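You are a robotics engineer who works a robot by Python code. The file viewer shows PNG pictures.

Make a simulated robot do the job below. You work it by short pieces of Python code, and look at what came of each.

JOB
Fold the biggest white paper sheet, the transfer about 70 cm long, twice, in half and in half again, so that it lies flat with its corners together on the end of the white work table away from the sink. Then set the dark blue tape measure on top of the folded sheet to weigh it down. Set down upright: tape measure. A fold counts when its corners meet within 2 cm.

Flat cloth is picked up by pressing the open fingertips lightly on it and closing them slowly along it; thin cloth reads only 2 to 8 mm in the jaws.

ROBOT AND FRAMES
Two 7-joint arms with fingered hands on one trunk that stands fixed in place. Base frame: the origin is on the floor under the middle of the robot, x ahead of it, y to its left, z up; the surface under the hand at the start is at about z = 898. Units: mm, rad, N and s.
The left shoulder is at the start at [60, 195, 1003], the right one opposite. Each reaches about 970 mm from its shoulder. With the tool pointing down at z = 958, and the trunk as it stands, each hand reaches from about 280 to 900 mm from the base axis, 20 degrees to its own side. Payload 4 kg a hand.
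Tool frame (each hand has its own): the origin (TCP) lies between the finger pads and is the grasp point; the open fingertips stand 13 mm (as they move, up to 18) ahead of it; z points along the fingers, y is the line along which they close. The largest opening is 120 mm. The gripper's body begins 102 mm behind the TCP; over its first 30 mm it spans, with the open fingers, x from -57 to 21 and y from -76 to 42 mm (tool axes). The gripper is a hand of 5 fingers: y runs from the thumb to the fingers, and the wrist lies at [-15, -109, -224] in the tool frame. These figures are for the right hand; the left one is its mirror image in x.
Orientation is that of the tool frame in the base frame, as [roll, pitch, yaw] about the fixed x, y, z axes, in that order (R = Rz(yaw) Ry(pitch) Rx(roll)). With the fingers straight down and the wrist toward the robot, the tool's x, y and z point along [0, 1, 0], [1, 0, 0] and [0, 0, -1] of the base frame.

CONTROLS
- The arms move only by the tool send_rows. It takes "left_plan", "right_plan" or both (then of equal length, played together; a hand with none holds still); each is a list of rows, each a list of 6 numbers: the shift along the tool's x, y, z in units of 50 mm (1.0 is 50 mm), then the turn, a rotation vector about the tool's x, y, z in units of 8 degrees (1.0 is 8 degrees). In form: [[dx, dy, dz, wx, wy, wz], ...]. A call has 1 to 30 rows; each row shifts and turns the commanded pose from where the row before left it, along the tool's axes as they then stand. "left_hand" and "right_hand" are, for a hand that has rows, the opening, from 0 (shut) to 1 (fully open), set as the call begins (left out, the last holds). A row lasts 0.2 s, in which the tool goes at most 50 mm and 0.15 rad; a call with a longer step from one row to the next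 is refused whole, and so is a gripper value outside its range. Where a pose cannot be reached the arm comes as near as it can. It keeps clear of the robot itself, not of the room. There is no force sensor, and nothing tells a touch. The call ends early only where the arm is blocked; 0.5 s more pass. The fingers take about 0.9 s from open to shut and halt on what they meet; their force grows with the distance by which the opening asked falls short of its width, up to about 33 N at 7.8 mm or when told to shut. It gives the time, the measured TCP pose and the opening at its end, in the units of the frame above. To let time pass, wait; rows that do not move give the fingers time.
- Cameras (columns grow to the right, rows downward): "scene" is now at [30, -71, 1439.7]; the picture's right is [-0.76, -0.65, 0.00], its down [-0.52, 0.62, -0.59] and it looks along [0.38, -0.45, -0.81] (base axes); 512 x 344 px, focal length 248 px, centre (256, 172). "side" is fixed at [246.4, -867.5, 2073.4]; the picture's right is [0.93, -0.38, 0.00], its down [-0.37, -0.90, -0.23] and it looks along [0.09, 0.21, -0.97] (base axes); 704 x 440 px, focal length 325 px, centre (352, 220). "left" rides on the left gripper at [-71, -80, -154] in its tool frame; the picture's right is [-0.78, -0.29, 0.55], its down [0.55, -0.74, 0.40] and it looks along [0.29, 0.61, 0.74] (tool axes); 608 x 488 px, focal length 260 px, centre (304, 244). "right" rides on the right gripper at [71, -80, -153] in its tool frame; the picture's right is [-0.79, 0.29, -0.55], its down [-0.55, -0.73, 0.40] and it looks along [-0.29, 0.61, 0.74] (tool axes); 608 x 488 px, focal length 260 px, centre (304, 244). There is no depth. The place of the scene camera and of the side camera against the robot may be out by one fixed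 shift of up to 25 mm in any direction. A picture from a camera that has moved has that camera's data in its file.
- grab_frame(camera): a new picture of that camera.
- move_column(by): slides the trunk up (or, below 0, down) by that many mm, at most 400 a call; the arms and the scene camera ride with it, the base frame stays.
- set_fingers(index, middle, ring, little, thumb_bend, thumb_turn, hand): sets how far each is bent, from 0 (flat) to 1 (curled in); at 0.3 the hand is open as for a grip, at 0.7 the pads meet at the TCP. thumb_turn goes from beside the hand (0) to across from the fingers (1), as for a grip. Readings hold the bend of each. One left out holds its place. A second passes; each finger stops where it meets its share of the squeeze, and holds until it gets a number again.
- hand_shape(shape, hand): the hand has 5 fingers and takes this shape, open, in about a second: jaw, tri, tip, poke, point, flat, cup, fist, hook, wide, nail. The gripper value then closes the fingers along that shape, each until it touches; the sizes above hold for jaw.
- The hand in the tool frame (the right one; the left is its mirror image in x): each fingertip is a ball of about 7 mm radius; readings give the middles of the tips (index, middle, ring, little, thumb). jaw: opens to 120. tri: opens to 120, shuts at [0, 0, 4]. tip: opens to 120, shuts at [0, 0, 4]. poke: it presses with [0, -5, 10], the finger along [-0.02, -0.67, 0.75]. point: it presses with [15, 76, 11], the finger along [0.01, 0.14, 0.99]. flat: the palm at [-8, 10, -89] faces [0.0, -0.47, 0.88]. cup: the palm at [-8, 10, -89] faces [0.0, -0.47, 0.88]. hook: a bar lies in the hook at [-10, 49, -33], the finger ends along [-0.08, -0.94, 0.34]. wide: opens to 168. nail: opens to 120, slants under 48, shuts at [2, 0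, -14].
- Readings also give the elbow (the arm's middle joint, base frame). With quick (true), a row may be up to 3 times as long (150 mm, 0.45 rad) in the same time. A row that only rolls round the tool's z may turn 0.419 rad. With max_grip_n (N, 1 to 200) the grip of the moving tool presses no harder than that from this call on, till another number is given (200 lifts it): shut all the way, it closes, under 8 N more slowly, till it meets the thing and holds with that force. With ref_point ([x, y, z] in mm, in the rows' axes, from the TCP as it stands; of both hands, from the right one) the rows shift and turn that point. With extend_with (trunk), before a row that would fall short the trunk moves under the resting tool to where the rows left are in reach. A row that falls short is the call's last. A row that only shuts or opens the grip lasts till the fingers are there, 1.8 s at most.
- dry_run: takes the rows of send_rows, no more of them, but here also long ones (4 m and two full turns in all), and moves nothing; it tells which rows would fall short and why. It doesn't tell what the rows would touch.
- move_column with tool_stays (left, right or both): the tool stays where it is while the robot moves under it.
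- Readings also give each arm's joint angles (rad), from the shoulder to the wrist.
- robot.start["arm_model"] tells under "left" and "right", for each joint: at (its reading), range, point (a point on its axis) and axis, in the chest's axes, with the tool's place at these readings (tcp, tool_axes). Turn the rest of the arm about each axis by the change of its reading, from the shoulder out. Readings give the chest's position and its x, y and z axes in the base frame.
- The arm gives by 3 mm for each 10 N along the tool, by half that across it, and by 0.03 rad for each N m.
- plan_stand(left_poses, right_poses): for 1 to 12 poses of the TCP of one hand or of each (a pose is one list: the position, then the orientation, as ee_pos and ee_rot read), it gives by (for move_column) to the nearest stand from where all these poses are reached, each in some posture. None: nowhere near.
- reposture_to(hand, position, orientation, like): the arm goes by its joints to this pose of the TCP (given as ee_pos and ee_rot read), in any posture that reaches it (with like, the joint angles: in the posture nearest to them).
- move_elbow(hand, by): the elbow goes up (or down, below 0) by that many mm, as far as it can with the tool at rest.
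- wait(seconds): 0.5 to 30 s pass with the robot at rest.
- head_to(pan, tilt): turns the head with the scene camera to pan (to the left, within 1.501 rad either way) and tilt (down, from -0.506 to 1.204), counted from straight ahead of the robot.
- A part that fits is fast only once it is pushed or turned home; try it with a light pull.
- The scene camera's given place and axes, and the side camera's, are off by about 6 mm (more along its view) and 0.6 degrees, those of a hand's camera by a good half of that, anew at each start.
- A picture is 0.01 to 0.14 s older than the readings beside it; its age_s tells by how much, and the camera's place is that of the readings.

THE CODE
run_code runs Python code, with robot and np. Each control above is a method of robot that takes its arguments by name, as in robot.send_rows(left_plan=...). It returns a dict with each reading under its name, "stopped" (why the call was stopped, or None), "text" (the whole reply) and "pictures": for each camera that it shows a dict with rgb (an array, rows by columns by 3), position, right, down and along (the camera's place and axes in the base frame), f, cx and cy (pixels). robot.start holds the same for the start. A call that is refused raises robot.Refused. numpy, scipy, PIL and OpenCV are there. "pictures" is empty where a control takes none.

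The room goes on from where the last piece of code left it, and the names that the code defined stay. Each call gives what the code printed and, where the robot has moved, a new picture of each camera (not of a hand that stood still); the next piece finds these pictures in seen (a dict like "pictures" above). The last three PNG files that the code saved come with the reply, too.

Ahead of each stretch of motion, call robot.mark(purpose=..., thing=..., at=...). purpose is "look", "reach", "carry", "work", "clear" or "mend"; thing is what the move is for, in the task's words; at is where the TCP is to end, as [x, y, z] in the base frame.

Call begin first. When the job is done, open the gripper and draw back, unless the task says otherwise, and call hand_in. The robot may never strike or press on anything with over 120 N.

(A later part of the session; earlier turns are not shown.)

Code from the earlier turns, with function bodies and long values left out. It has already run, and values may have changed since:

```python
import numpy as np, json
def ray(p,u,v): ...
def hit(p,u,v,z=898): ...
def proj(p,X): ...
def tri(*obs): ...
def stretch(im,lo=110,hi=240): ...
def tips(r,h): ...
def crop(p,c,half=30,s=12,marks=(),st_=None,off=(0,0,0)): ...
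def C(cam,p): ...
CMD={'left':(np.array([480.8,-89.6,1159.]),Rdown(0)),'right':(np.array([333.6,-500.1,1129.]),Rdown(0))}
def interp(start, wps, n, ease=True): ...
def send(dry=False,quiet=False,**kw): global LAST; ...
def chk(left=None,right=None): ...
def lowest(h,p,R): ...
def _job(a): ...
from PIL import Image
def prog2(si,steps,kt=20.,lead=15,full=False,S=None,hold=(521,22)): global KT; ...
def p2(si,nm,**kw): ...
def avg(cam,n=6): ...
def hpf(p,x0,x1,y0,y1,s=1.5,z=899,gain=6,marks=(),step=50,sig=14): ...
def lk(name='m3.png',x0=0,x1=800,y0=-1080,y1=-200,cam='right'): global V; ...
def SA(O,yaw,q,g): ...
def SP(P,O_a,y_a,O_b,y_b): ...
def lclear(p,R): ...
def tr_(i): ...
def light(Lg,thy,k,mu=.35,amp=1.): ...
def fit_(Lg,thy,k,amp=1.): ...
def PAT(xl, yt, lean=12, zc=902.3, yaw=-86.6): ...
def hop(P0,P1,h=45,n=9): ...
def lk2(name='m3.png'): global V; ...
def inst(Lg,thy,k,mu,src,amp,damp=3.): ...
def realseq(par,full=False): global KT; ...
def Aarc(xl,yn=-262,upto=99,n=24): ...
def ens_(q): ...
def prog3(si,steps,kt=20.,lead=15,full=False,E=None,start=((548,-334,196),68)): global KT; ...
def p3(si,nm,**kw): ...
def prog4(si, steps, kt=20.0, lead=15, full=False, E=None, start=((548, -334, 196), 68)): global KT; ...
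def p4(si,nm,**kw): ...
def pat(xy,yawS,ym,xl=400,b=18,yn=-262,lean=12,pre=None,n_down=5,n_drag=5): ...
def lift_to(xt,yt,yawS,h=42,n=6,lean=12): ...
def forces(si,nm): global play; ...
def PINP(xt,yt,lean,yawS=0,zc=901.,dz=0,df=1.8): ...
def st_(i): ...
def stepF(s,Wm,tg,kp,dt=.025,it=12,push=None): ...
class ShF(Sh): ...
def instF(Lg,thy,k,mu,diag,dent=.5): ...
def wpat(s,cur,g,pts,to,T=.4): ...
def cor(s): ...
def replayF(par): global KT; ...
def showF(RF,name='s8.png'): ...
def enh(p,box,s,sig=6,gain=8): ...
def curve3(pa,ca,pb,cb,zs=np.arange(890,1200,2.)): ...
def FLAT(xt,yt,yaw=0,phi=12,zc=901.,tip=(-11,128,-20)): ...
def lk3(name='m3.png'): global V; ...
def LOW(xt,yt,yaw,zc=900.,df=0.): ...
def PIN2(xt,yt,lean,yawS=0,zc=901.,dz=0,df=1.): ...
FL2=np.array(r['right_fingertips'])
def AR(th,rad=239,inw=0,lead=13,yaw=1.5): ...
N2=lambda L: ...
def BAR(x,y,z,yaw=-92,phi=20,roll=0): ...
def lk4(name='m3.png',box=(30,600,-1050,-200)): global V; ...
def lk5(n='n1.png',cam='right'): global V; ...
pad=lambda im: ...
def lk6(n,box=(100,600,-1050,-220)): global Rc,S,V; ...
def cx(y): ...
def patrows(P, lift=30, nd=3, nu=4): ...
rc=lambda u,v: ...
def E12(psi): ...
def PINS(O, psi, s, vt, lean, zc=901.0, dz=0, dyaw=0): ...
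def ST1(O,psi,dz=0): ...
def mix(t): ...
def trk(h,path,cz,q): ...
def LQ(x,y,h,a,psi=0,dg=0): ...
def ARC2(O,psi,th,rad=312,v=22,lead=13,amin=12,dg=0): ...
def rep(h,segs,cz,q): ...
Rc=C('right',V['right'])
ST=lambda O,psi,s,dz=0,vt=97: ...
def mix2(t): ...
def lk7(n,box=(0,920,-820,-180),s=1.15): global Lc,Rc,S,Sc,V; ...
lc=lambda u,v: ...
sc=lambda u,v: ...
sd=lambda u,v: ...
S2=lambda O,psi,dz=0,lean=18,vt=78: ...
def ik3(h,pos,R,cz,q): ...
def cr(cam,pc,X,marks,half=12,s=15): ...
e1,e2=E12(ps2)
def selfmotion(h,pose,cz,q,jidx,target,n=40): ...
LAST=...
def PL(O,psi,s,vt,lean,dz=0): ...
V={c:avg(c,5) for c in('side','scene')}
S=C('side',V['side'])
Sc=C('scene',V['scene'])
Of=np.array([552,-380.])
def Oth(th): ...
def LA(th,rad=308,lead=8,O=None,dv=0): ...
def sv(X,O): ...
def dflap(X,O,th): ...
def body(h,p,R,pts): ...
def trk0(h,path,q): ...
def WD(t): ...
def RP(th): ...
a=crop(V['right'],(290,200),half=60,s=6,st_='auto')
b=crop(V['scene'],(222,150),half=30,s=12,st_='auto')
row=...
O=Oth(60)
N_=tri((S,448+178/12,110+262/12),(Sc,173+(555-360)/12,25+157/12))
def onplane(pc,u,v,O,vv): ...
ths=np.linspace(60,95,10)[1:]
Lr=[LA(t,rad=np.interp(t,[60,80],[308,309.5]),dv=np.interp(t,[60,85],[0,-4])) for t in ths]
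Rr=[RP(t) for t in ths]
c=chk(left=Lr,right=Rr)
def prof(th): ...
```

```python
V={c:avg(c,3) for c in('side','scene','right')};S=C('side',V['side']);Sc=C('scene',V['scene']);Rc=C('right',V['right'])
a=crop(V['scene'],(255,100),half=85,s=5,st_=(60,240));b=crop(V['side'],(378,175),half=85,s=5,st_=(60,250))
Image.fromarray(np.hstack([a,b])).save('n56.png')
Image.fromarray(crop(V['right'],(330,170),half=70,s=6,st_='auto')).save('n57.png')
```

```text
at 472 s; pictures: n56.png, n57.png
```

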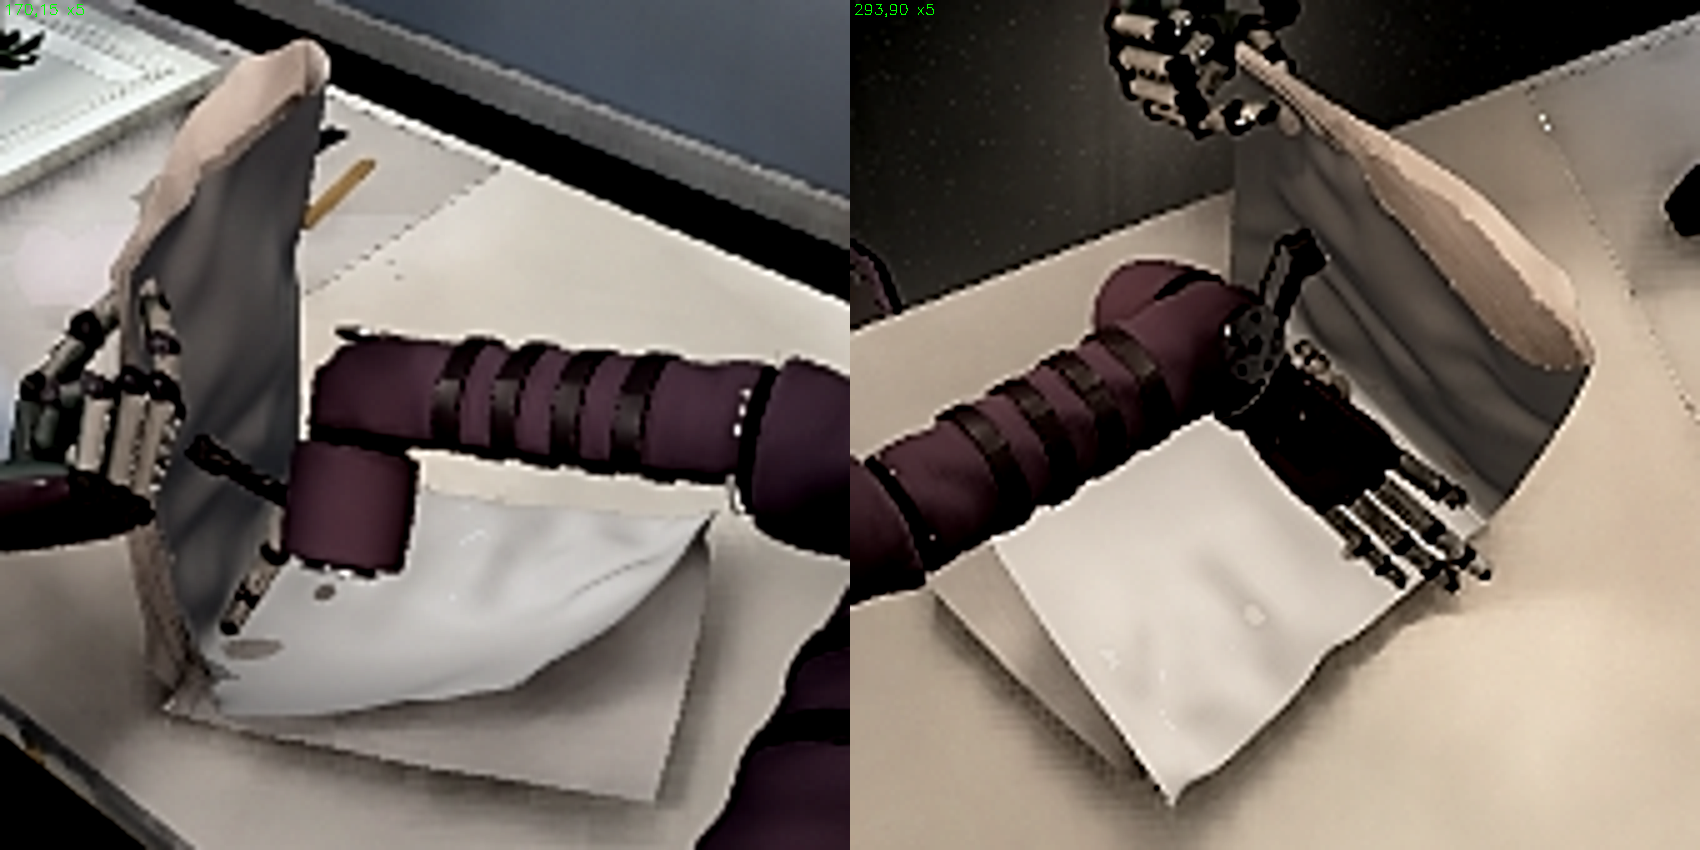

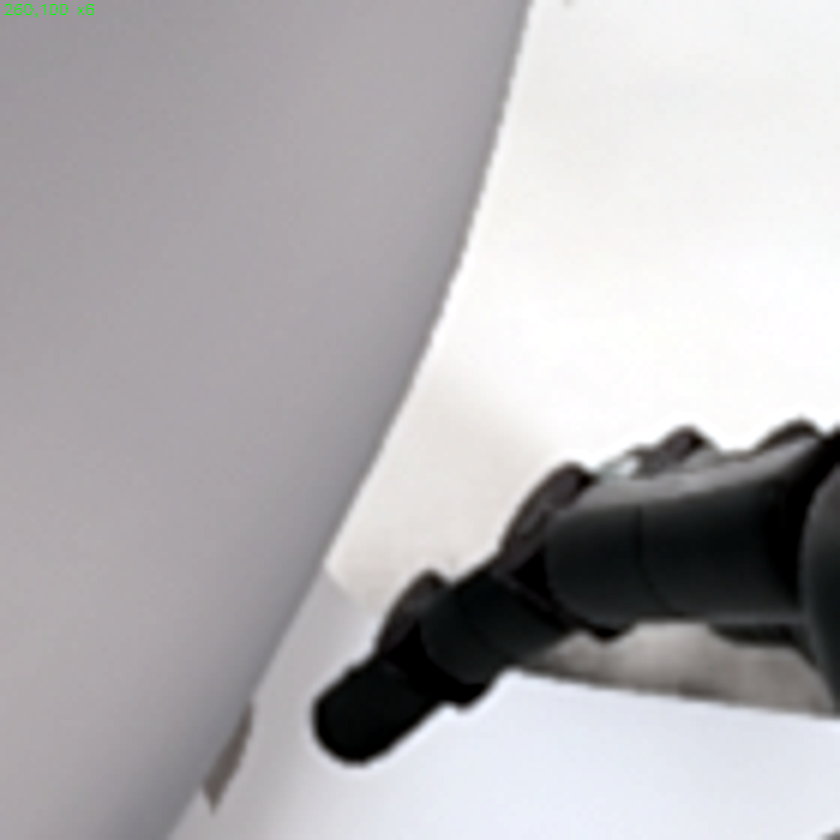

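```python
O=Oth(95);sc=lambda u,v:(Sc,170+u/5,15+v/5);sd=lambda u,v:(S,293+(u-850)/5,90+v/5)
H=hit(*sc(165,712),899);print('hinge open side',sv(H,O))
C_=tri(sc(655,800),sd(925,580));print('C',sv(C_[0],O),C_[1],[sv(hit(*sc(655,800),z),O) for z in(899,920)])
N_=tri(sc(322,50),sd(1592,365));print('N',sv(N_[0],O),N_[1])
print('F',[sv(hit(*sd(1173,805),z),O) for z in(920,950)],'D?',[np.round(sv(hit(*sc(715,512),z),O)) for z in(950,1000,1050,1100)])
print('M',sv(hit(*sd(1490,525),903),O))
Dd=tri(sc(715,512),sd(1173,805));print('F tri',sv(Dd[0],O),Dd[1])
print('D edge',[np.round(sv(hit(*sd(995,540),z),O)) for z in(1000,1050,1100)])
```

```text
hinge open side [ 6.7 -5.2  0. ]
C [-340.9   21.6   18.6] [array([-0.6, -0.2]), array([-0.4,  0.3])] [array([-342.3,   34.9,    0. ]), array([-342.9,   19.6,   21. ])]
N [-25.2 272.9 335.8] [array([-0.9, -0.5]), array([-0.7,  1. ])]
F [array([-320.6,  265.4,   21. ]), array([-323.8,  267.8,   51. ])] D? [array([-325.,  271.,   51.]), array([-328.,  213.,  101.]), array([-331.,  155.,  151.]), array([-334.,   97.,  201.])]
M [ -2.2 273.6   4. ]
F tri [-324.5  268.    53.5] [array([-0.1, -0. ]), array([-0.1,  0.1])]
D edge [array([-293.,   57.,  101.]), array([-300.,   71.,  151.]), array([-307.,   85.,  201.])]
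at 472 s; pictures: none, as the robot has not moved
```

```python
def WD(t):
    p,R=RP(112);d=np.r_[e1*np.cos(np.radians(133)),np.sin(np.radians(133))]
    return p+d*390*t+np.r_[e2*100*np.sin(min(1,t/.45)*np.pi/2),0]*min(1,t/0.06)+[0,0,12*min(1,t*25)],R
LB=lambda t:LA(t,rad=np.interp(t,[112,135],[309.5,306]),dv=np.interp(t,[112,135],[-4,0]))
ths=list(np.linspace(95,112,6)[1:]);Lr=[LB(t) for t in ths];Rr=[RP(t) for t in ths]
for t,th in zip([.02,.07,.14,.22,.31,.41,.52,.63,.74,.84,.93,1],[113,114,115,116,118,120,122,124,126,128,130,132]):
    ths.append(th);Lr.append(LB(th));Rr.append(WD(t))
oL=trk0('left',Lr,np.array(LAST['left_joint angles']));oR=trk0('right',Rr,np.array(LAST['right_joint angles']))
for i in range(3,len(ths)):
    O=Oth(ths[i]);bR=body('right',*Rr[i],oR[i][2]);bL=body('left',*Lr[i],oL[i][2]);tp=[(Rr[i][0]+Rr[i][1]@q,7) for q in FL2]
    print(round(ths[i]),'flap-R',round(min(dflap(X,O,ths[i])-r_ for X,r_ in bR)),'tips',round(min(dflap(X,O,ths[i])-r_ for X,r_ in tp)),'L-R',round(min(np.linalg.norm(X-Y)-a_-b_ for X,a_ in bR+tp for Y,b_ in bL+[(Lr[i][0],25)])),'step',round(np.linalg.norm(Rr[i][0]-Rr[i-1][0])))
print(chk(left=Lr,right=Rr))
```

```text
109 flap-R 8 tips 1 L-R 45 step 5
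112 flap-R 5 tips 1 L-R 39 step 4
113 flap-R 4 tips 1 L-R 26 step 13
114 flap-R 6 tips 5 L-R 16 step 33
115 flap-R 10 tips 12 L-R 20 step 36
116 flap-R 14 tips 20 L-R 36 step 38
118 flap-R 12 tips 26 L-R 56 step 40
120 flap-R 19 tips 30 L-R 80 step 40
122 flap-R 17 tips 32 L-R 105 step 43
124 flap-R 17 tips 31 L-R 136 step 43
126 flap-R 20 tips 28 L-R 129 step 43
128 flap-R 34 tips 21 L-R 131 step 39
130 flap-R 64 tips 25 L-R 141 step 35
132 flap-R 90 tips 48 L-R 153 step 27
every row is in reach
at 472 s; pictures: scene, side
```

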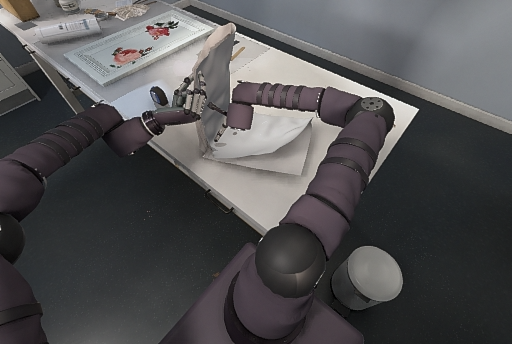

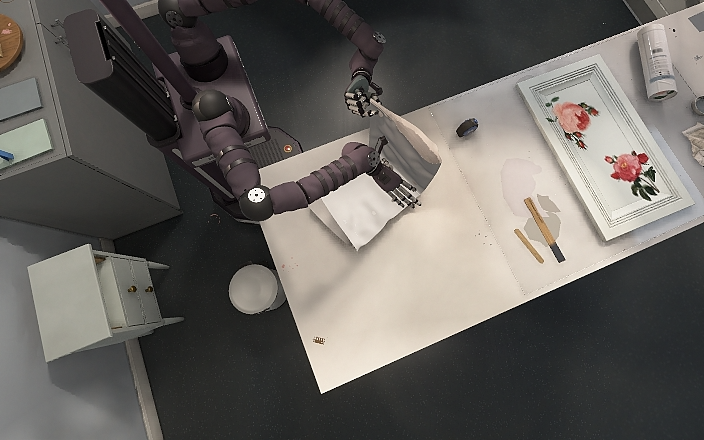

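```python
def WD(t):
    p,R=RP(112);d=np.r_[e1*np.cos(np.radians(137)),np.sin(np.radians(137))]
    return p+d*390*t+np.r_[e2*100*np.sin(min(1,t/.45)*np.pi/2),0]*min(1,t/0.06)+[0,0,14*min(1,t*25)],R
ths=list(np.linspace(95,112,6)[1:]);Lr=[LB(t) for t in ths];Rr=[RP(t) for t in ths]
for t,th in zip([.02,.07,.14,.22,.31,.41,.52,.63,.74,.84,.93,1],[113,114,115,116,118,120,122,124,126,128,130,132]):
    ths.append(th);Lr.append(LB(th));Rr.append(WD(t))
c=chk(left=Lr,right=Rr);print(c)
if c.startswith('every'):
    robot.mark(purpose='work',thing='white paper sheet, second fold',at=[float(v) for v in LA(168)[0]])
    r=send(left=Lr,right=Rr);print(r['right_joint angles'],r['left_fingertips'][0],r['left_fingertips'][4])
    lk7('n58.png')
```

```text
every row is in reach
t 475.6 stopped None chest 1166.6
left [ 368.2 -479.5 1125.5] err [-2.  -1.   0.7] rot [-0.2  0.1  0. ] w 0.0 elbow [336.9, 38.7, 1319.4]
right [ 366.7 -735.9 1172.2] err [-2.5  0.5 -2.6] rot [ 0.  -0.1 -0.1] w 143.5 elbow [-93.7, -487.3, 1294.7]
[-0.859, -0.941, -1.185, 1.518, 1.827, -0.878, -2.271] [-0.6, 0.3, 6.8] [1.4, -13.2, 5.1]
at 476 s; pictures: scene, right, left, side, n58.png
```

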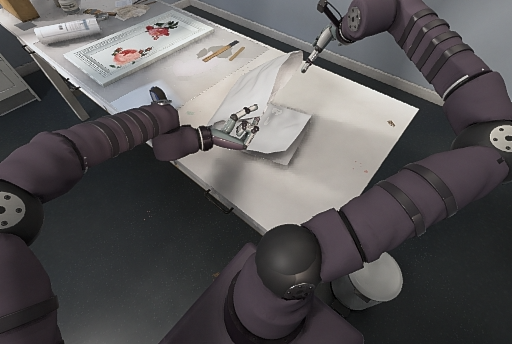

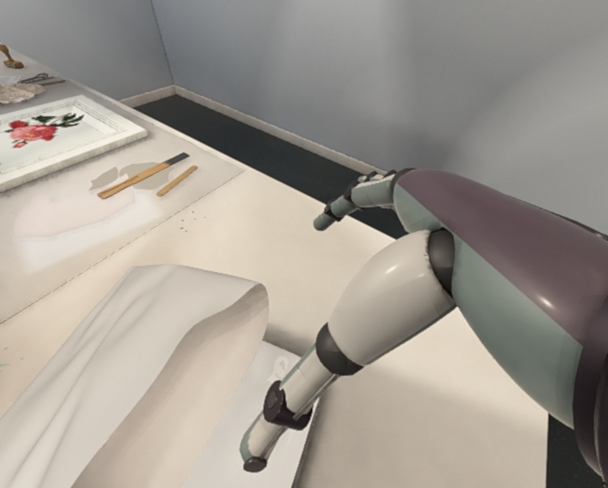

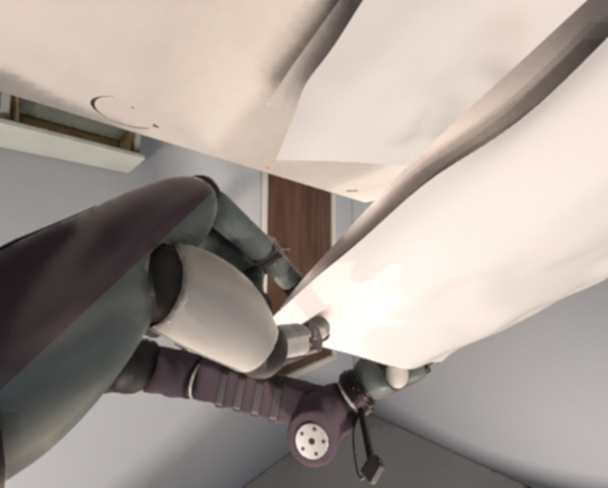

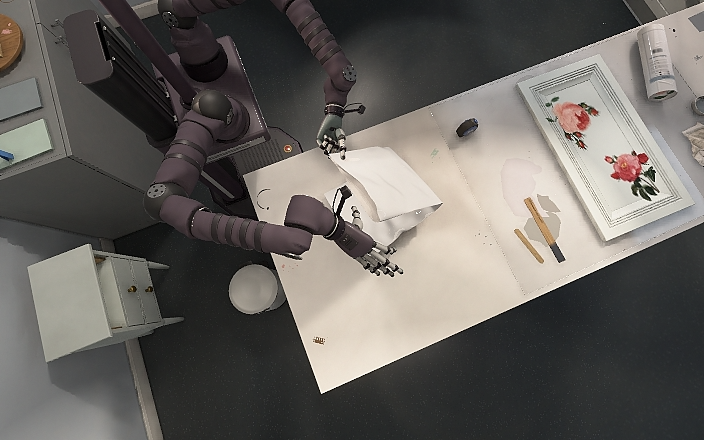

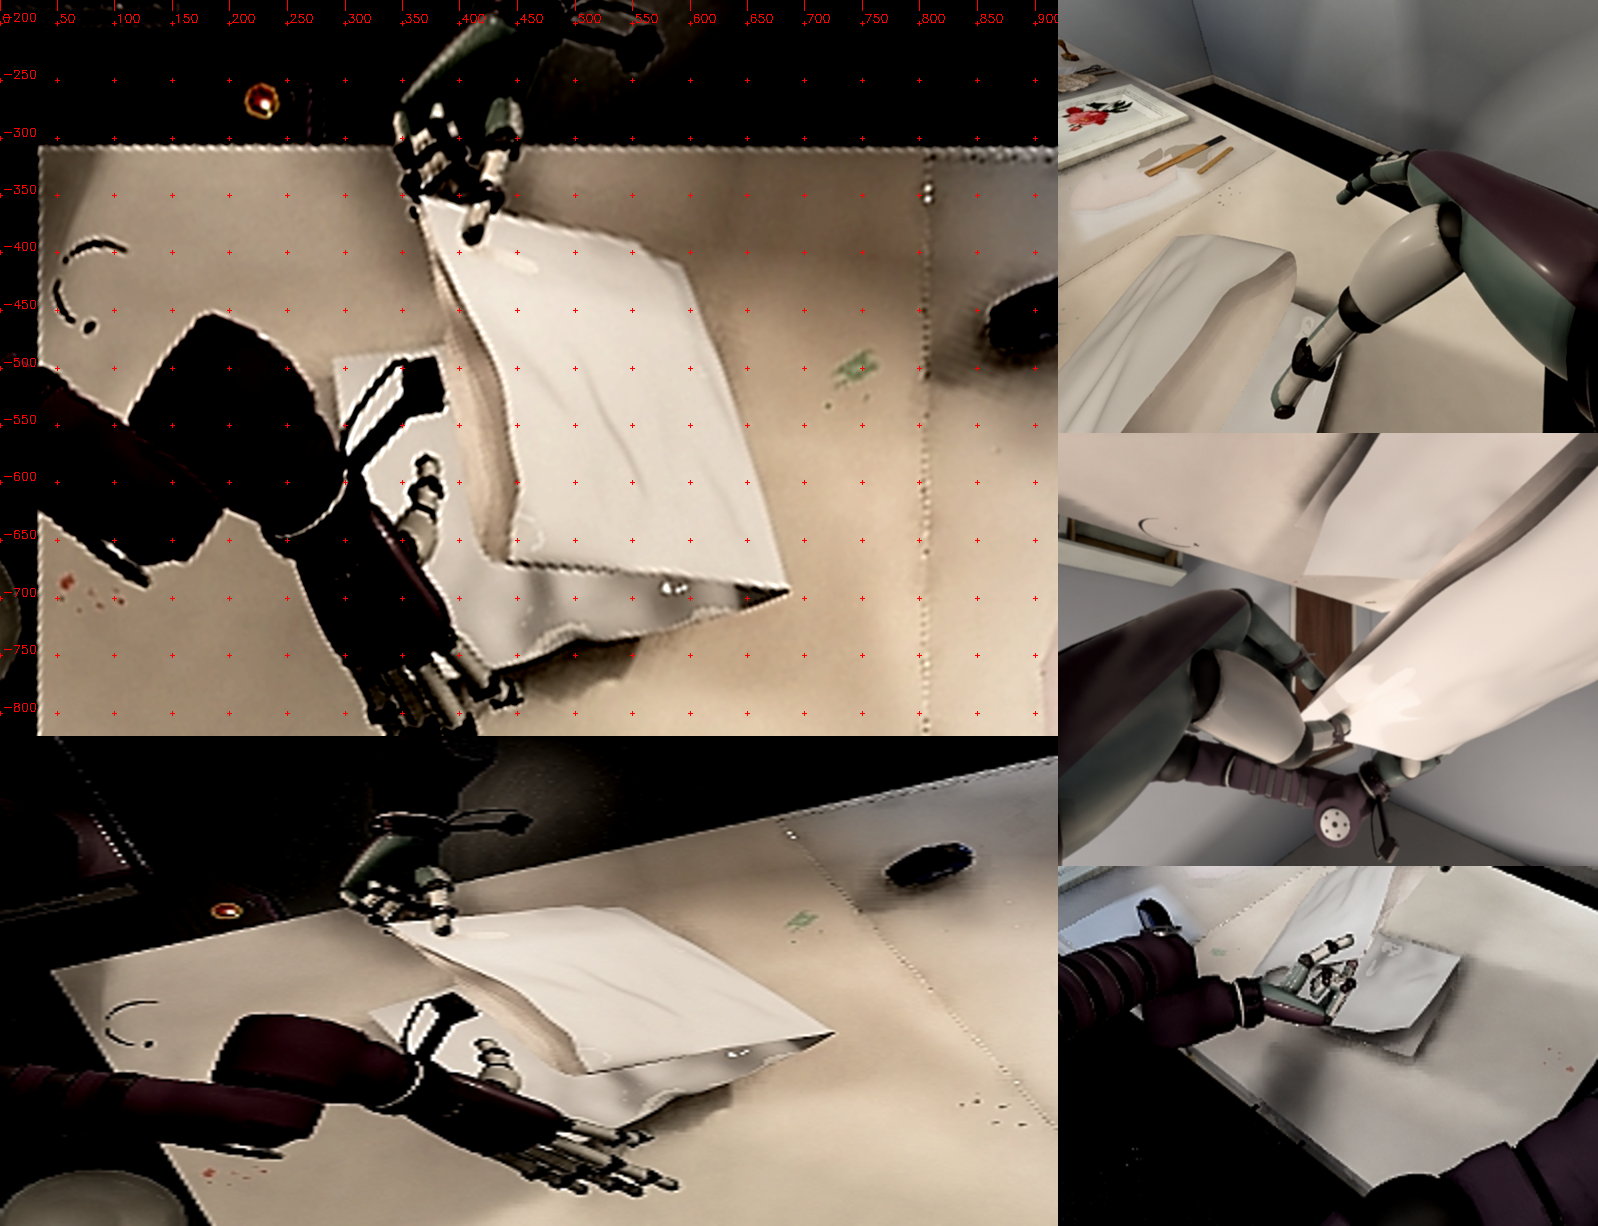

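```python
V={c:avg(c,3) for c in('side','scene','right','left')};S=C('side',V['side']);Sc=C('scene',V['scene']);Rc=C('right',V['right']);Lc=C('left',V['left'])
a=crop(V['scene'],(255,110),half=70,s=6,st_=(70,240));b=crop(V['side'],(385,195),half=70,s=6,st_=(90,255))
Image.fromarray(np.hstack([a,b])).save('n59.png')
a=crop(V['left'],(340,110),half=105,s=4,st_=(100,250));b=crop(V['right'],(215,350),half=105,s=4,st_=(90,240))
Image.fromarray(np.hstack([a,b])).save('n60.png')
```

```text
at 476 s; pictures: n59.png, n60.png
```

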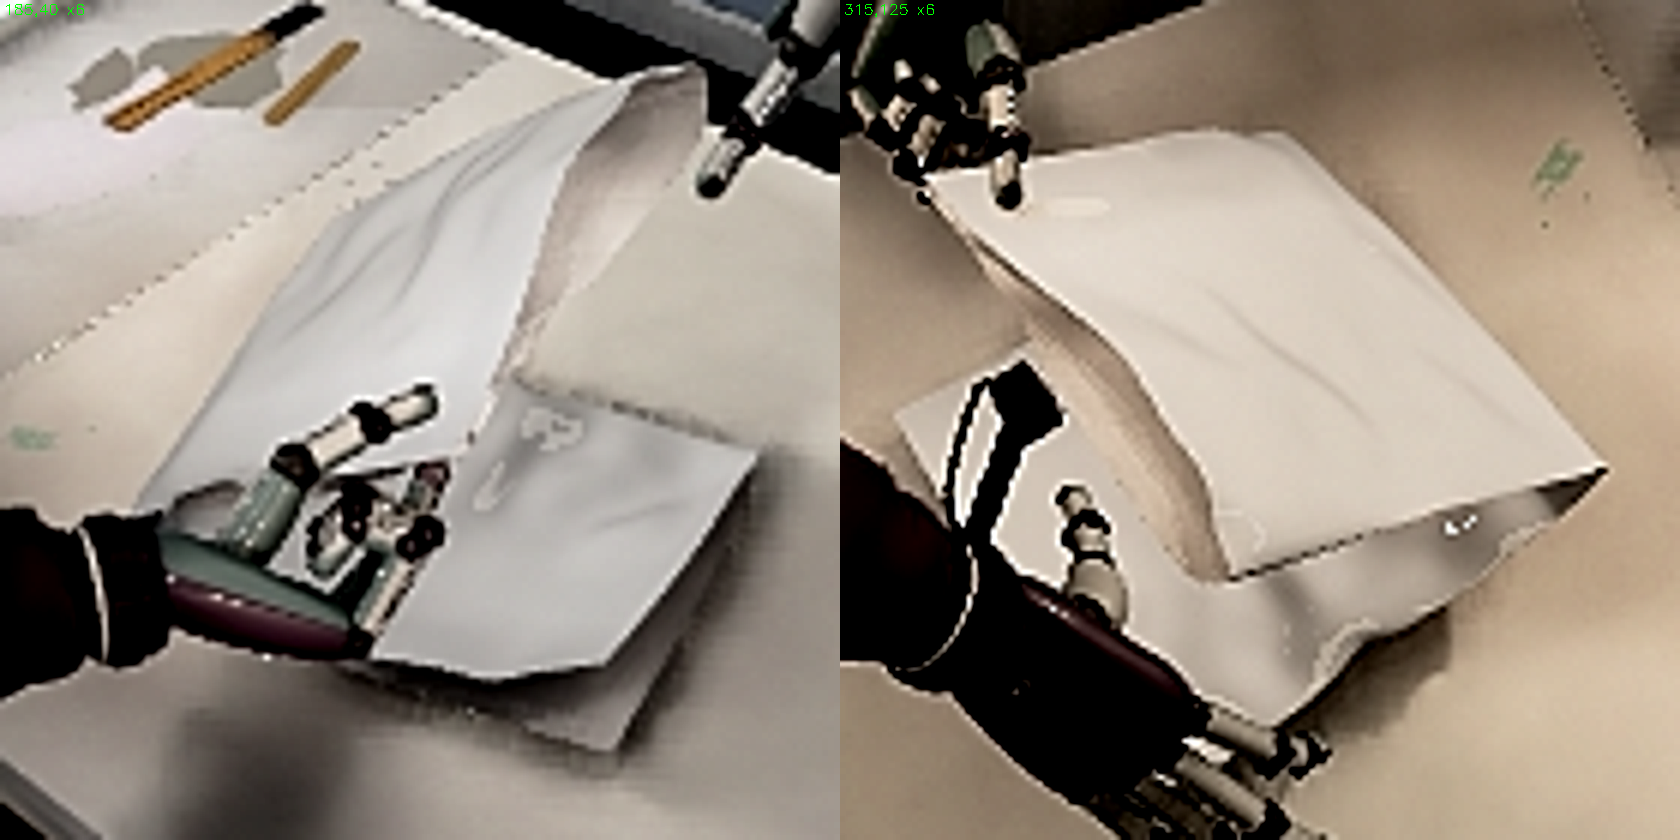

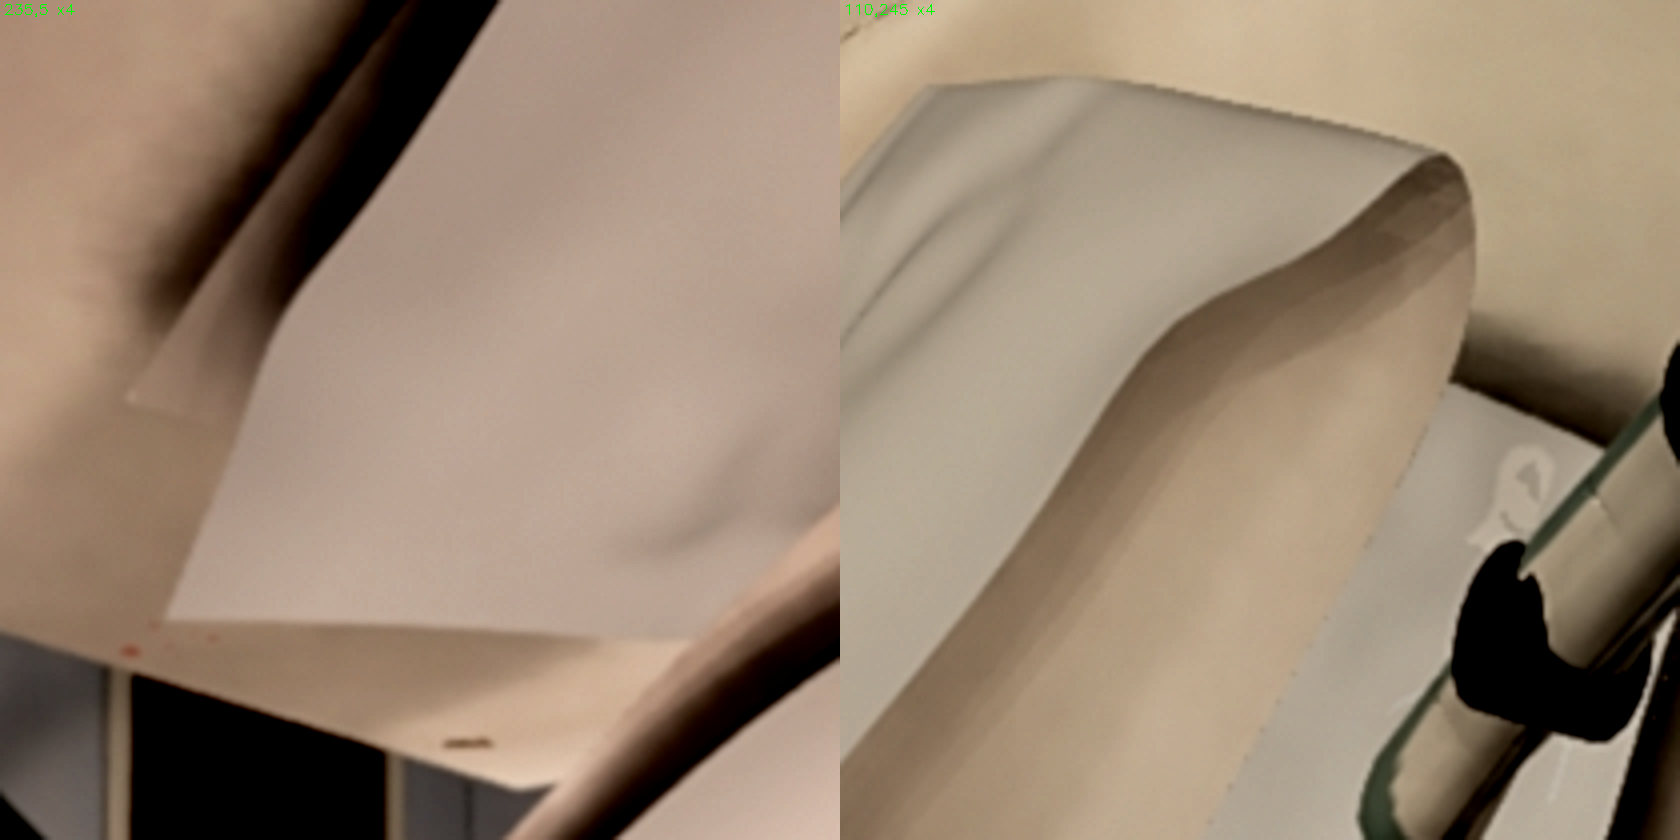

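```python
sc=lambda u,v:(Sc,185+u/6,40+v/6);sd=lambda u,v:(S,315+(u-840)/6,125+v/6);lc=lambda u,v:(Lc,235+u/4,5+v/4);rc=lambda u,v:(Rc,110+(u-840)/4,245+v/4)
C_=tri(sc(612,752),lc(125,402));D_=tri(sc(603,665),lc(165,620),sd(895,410));N_=tri(sc(700,65),sd(1228,580),rc(1450,155));M_=tri(sd(1607,468),rc(930,87));O_=tri(sd(1285,133),sc(135,505))
for n,x in(('C',C_),('D',D_),('N',N_),('M',M_),('O',O_)):print(n,x[0],np.round(sv(x[0],Of)),x[1])
print('F',[hit(*sc(758,452),z) for z in(910,930)])
print('pinch',tips(LAST,'left')[[0,4]].mean(0))
```

```text
C [ 270.1 -517.8  923.5] [-312.   29.   24.] [array([-0.1,  0.1]), array([0.3, 0.4])]
D [ 285.8 -518.6  987.2] [-298.   36.   88.] [array([-0.5, -0.2]), array([-0.1,  0.1]), array([-0.3,  0.3])]
N [ 390.2 -718.  1191.8] [-271.  259.  293.] [array([0.4, 0.2]), array([ 0.2, -0.2]), array([-1. , -0.4])]
M [ 645.1 -709.1 1003.2] [-29. 341. 104.] [array([-0. ,  0.2]), array([-0.6,  0.1])]
O [ 565.7 -445.2  985.4] [-10.  66.  86.] [array([-0.,  0.]), array([-0.1, -0. ])]
F [array([ 348.8, -794.7,  910. ]), array([ 339.1, -773.3,  930. ])]
pinch [ 371.  -483.5 1132.8]
at 476 s; pictures: none, as the robot has not moved
```

```python
Ld=LQ(311,-537,62,10,18)
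pm=LQ(333,-512,150,24,19)
Lr=interp(CMD['left'],[pm,Ld],9)
c=chk(left=Lr);print(c,[lclear(*p) for p in Lr],[round(lowest('left',*p)) for p in Lr])
if c.startswith('every'):
    robot.mark(purpose='work',thing='white paper sheet, second fold',at=[float(v) for v in Ld[0]])
    r=send(left=Lr);print(r['left_joint angles'],r['left_fingertips'][0],r['left_fingertips'][4])
    lk7('n61.png',(100,850,-860,-300),1.35)
```

```text
every row is in reach [157, 151, 133, 110, 87, 62, 40, 21, 8] [136, 122, 105, 87, 67, 48, 30, 15, 4]
t 478.5 stopped None chest 1166.6
left [ 312.1 -532.3  957.1] err [ 0.3  0.4 -0.5] rot [-0.3 -0.3 -0.2] w 0.0 elbow [300.3, -43.8, 1274.8]
[-0.798, 1.419, 0.312, 1.166, 0.859, 0.497, 1.48] [-0.6, 0.3, 6.8] [1.4, -13.2, 5.1]
at 479 s; pictures: scene, left, side, n61.png
```

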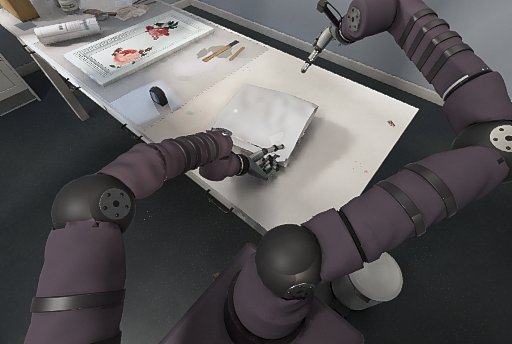

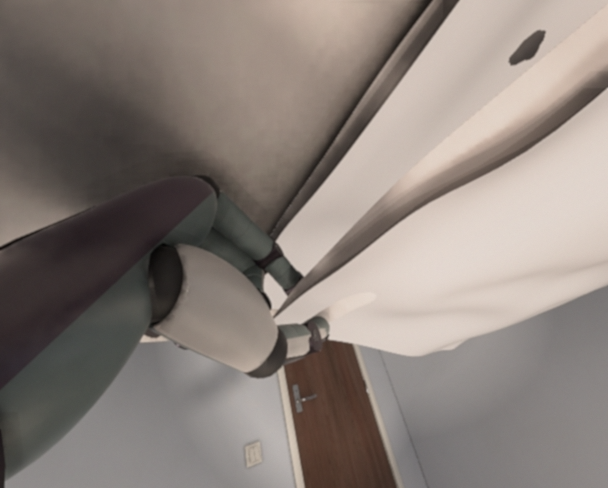

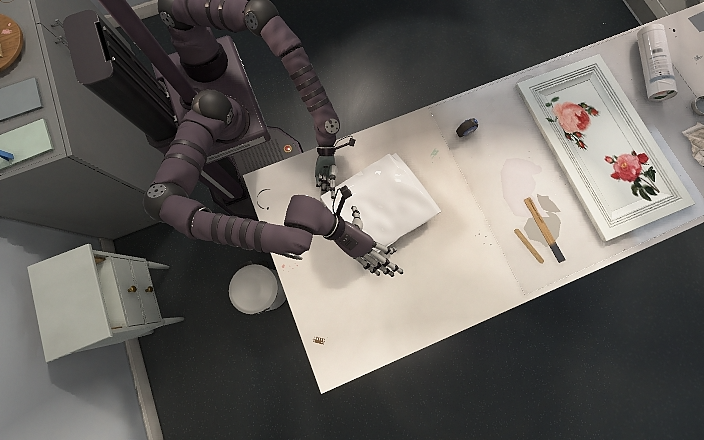

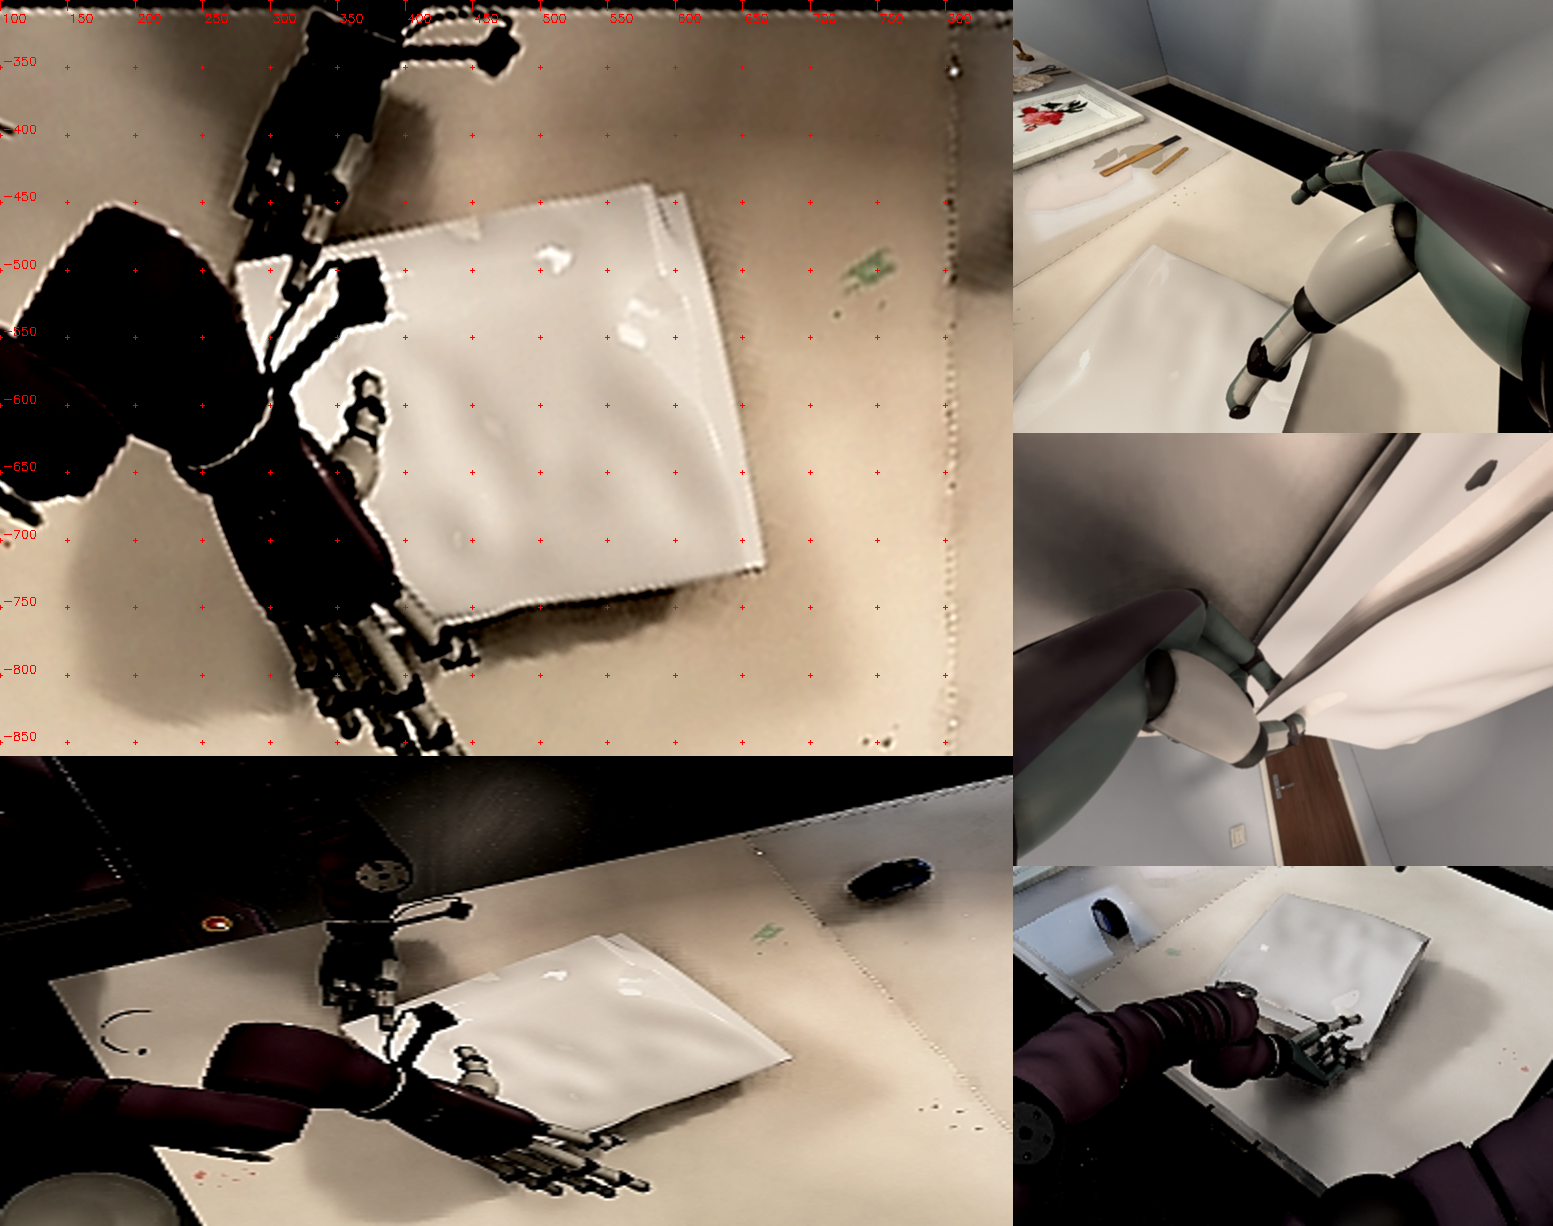

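```python
V={c:avg(c,4) for c in('side','scene','right','left')};S=C('side',V['side']);Sc=C('scene',V['scene']);Rc=C('right',V['right']);Lc=C('left',V['left'])
a=crop(V['scene'],(265,125),half=60,s=7,st_=(70,240));b=crop(V['side'],(405,190),half=52,s=8,st_=(140,255))
h=min(a.shape[0],b.shape[0]);Image.fromarray(np.hstack([a[:h],b[:h]])).save('n62.png')
Image.fromarray(np.array(Image.fromarray(stretch(V['left']['rgb'],60,250)).crop((230,0,608,380)).resize((945,950),Image.BICUBIC))).save('n63.png')
Image.fromarray(np.array(Image.fromarray(stretch(V['right']['rgb'],120,230)).crop((0,250,400,488)).resize((1200,714),Image.BICUBIC))).save('n64.png')
```

```text
at 479 s; pictures: n62.png, n63.png, n64.png
```

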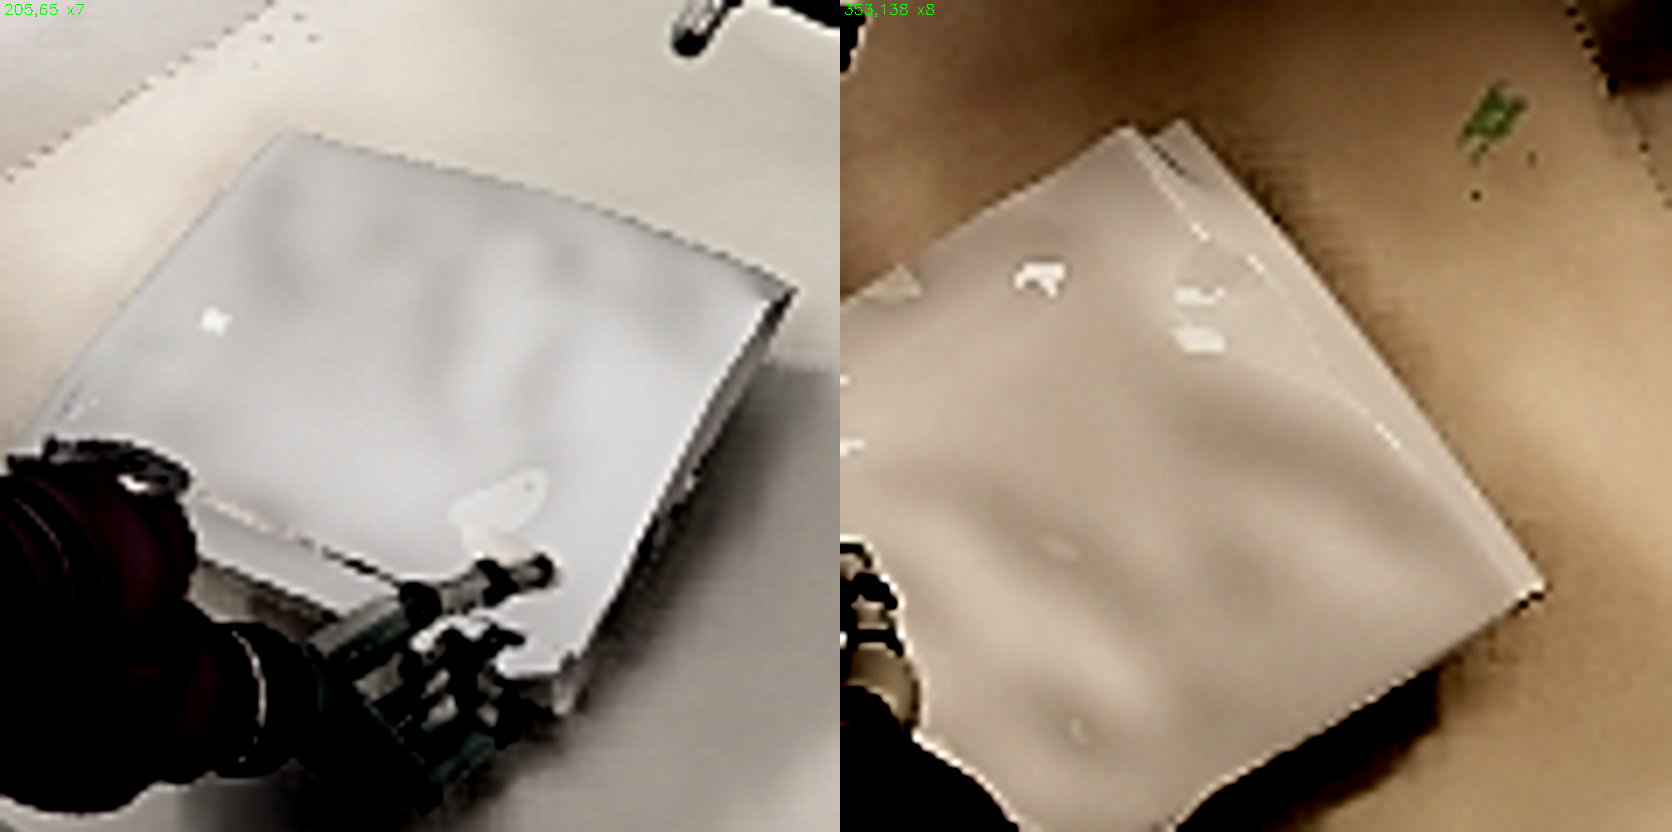

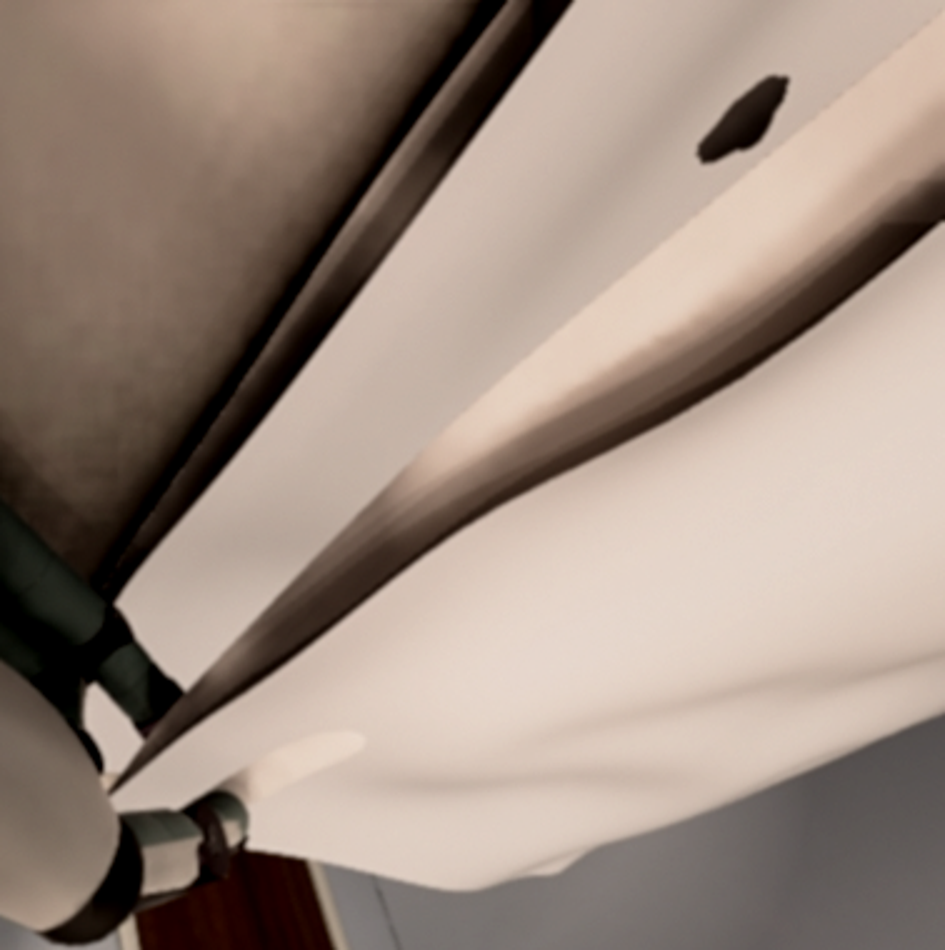

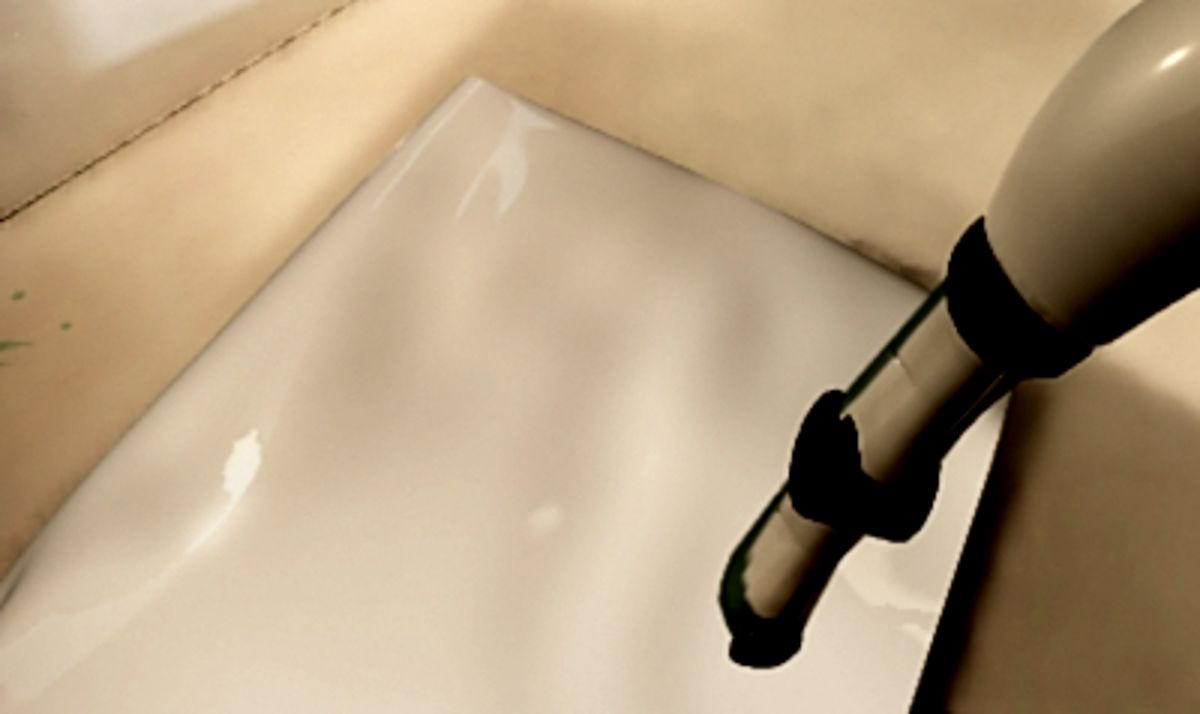

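```python
sc=lambda u,v:(Sc,205+u/7,65+v/7);sd=lambda u,v:(S,353+(u-840)/8,138+v/8);rc=lambda u,v:(Rc,u/3,250+v/3)
M_=tri(sd(1546,588),rc(475,76),sc(287,130));print('M',M_)
print('O hi',[hit(*sd(1128,125),z) for z in(930,950,970)],'O lo',[hit(*sd(1182,120),z) for z in(900,920,940)])
print('N',[hit(*sc(798,288),z) for z in(950,980,1010)],'N rc',tri(sc(798,288),rc(1022,370)))
print('A',tri(sc(555,675),(S,*proj(S,[275,-493,899]))),'C?',[hit(*sc(560,715),z) for z in(900,920)],'D?',[hit(*sc(578,655),z) for z in(930,950)])
for u,v in((900,470),(860,490)):pass
print('edge mid',tri(sd(1370,350),rc(230,322)))
print(tips(LAST,'left'))
```

```text
M (array([ 640., -730.,  962.]), [array([-0.4,  0.8]), array([-1.8, -0.4]), array([-0.1,  0.1])])
O hi [array([ 571.4, -447.1,  930. ]), array([ 565.6, -454.5,  950. ]), array([ 559.7, -461.9,  970. ])] O lo [array([ 605.3, -443.5,  900. ]), array([ 599. , -450.8,  920. ]), array([ 592.7, -458.1,  940. ])]
N [array([ 335.1, -815.8,  950. ]), array([ 320.4, -780.8,  980. ]), array([ 305.7, -745.7, 1010. ])] N rc (array([ 317.7, -769.8,  988.3]), [array([-0.5,  0. ]), array([1.4, 0. ])])
A (array([ 275.1, -508.6,  949.6]), [array([0.5, 0.2]), array([ 0.3, -0.3])]) C? [array([ 279.7, -523.6,  900. ]), array([ 272.2, -510.4,  920. ])] D? [array([ 283.3, -538.8,  930. ]), array([ 275.3, -524.5,  950. ])]
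edge mid (array([ 627.1, -590.4,  937.6]), [array([-0.1, -0.7]), array([ 2.4, -1.1])])
[[ 310.7 -539.   957.3]
 [ 325.4 -463.6  957.1]
 [ 312.5 -451.   959.6]
 [ 300.9 -440.   960.6]
 [ 311.6 -536.2  970.8]]
at 479 s; pictures: none, as the robot has not moved
```

```python
O3=np.array([602,-448.]);ps3=10.5;e1,e2=E12(ps3)
Rr=interp(CMD['right'],[PL(O3,ps3,-45,75,20,170),PL(O3,ps3,-27,62,18,70),PL(O3,ps3,-20,62,18,28),PL(O3,ps3,-10,62,18,-1)],15)
Rr.append(Rr[-1])
oR=trk0('right',Rr,np.array(LAST['right_joint angles']));oL=trk0('left',[CMD['left']],np.array(LAST['left_joint angles']));bL=body('left',*CMD['left'],oL[0][2])
print([round(min(np.linalg.norm(X-Y)-a_-b_ for X,a_ in body('right',*Rr[i],oR[i][2]) for Y,b_ in bL)) for i in range(0,16,3)],oR[-1][3].min(),np.round([np.linalg.norm(b[0]-a[0]) for a,b in zip([CMD['right']]+Rr,Rr)]))
c=chk(right=Rr);print(c)
if c.startswith('every'):
    robot.mark(purpose='work',thing='white paper sheet, second crease',at=[float(v) for v in Rr[-1][0]])
    r=send(right=Rr);print(tips(r,'right'),r['right_joint angles'])
    lk7('n65.png',(100,850,-860,-300),1.35)
```

```text
[272, 248, 240, 191, 141, 118] 0.3359185146271151 [25. 31. 34. 36. 37. 35. 33. 30. 26. 33. 37. 32. 27. 23. 18.  0.]
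every row is in reach
t 482.8 stopped None chest 1166.8
right [ 615.8 -595.1  902.6] err [ 0.9 -0.2  6.5] rot [-0.4  0.2  0.2] w 145.2 elbow [188.9, -515.9, 1240.9]
[[ 631.8 -666.9  905.9]
 [ 616.2 -723.5  925.7]
 [ 592.  -716.9  922.5]
 [ 562.4 -694.9  927.7]
 [ 605.  -509.1  908.3]] [-1.894, -0.991, -2.019, 1.447, 1.068, -1.061, -1.204]
at 483 s; pictures: scene, right, side, n65.png
```

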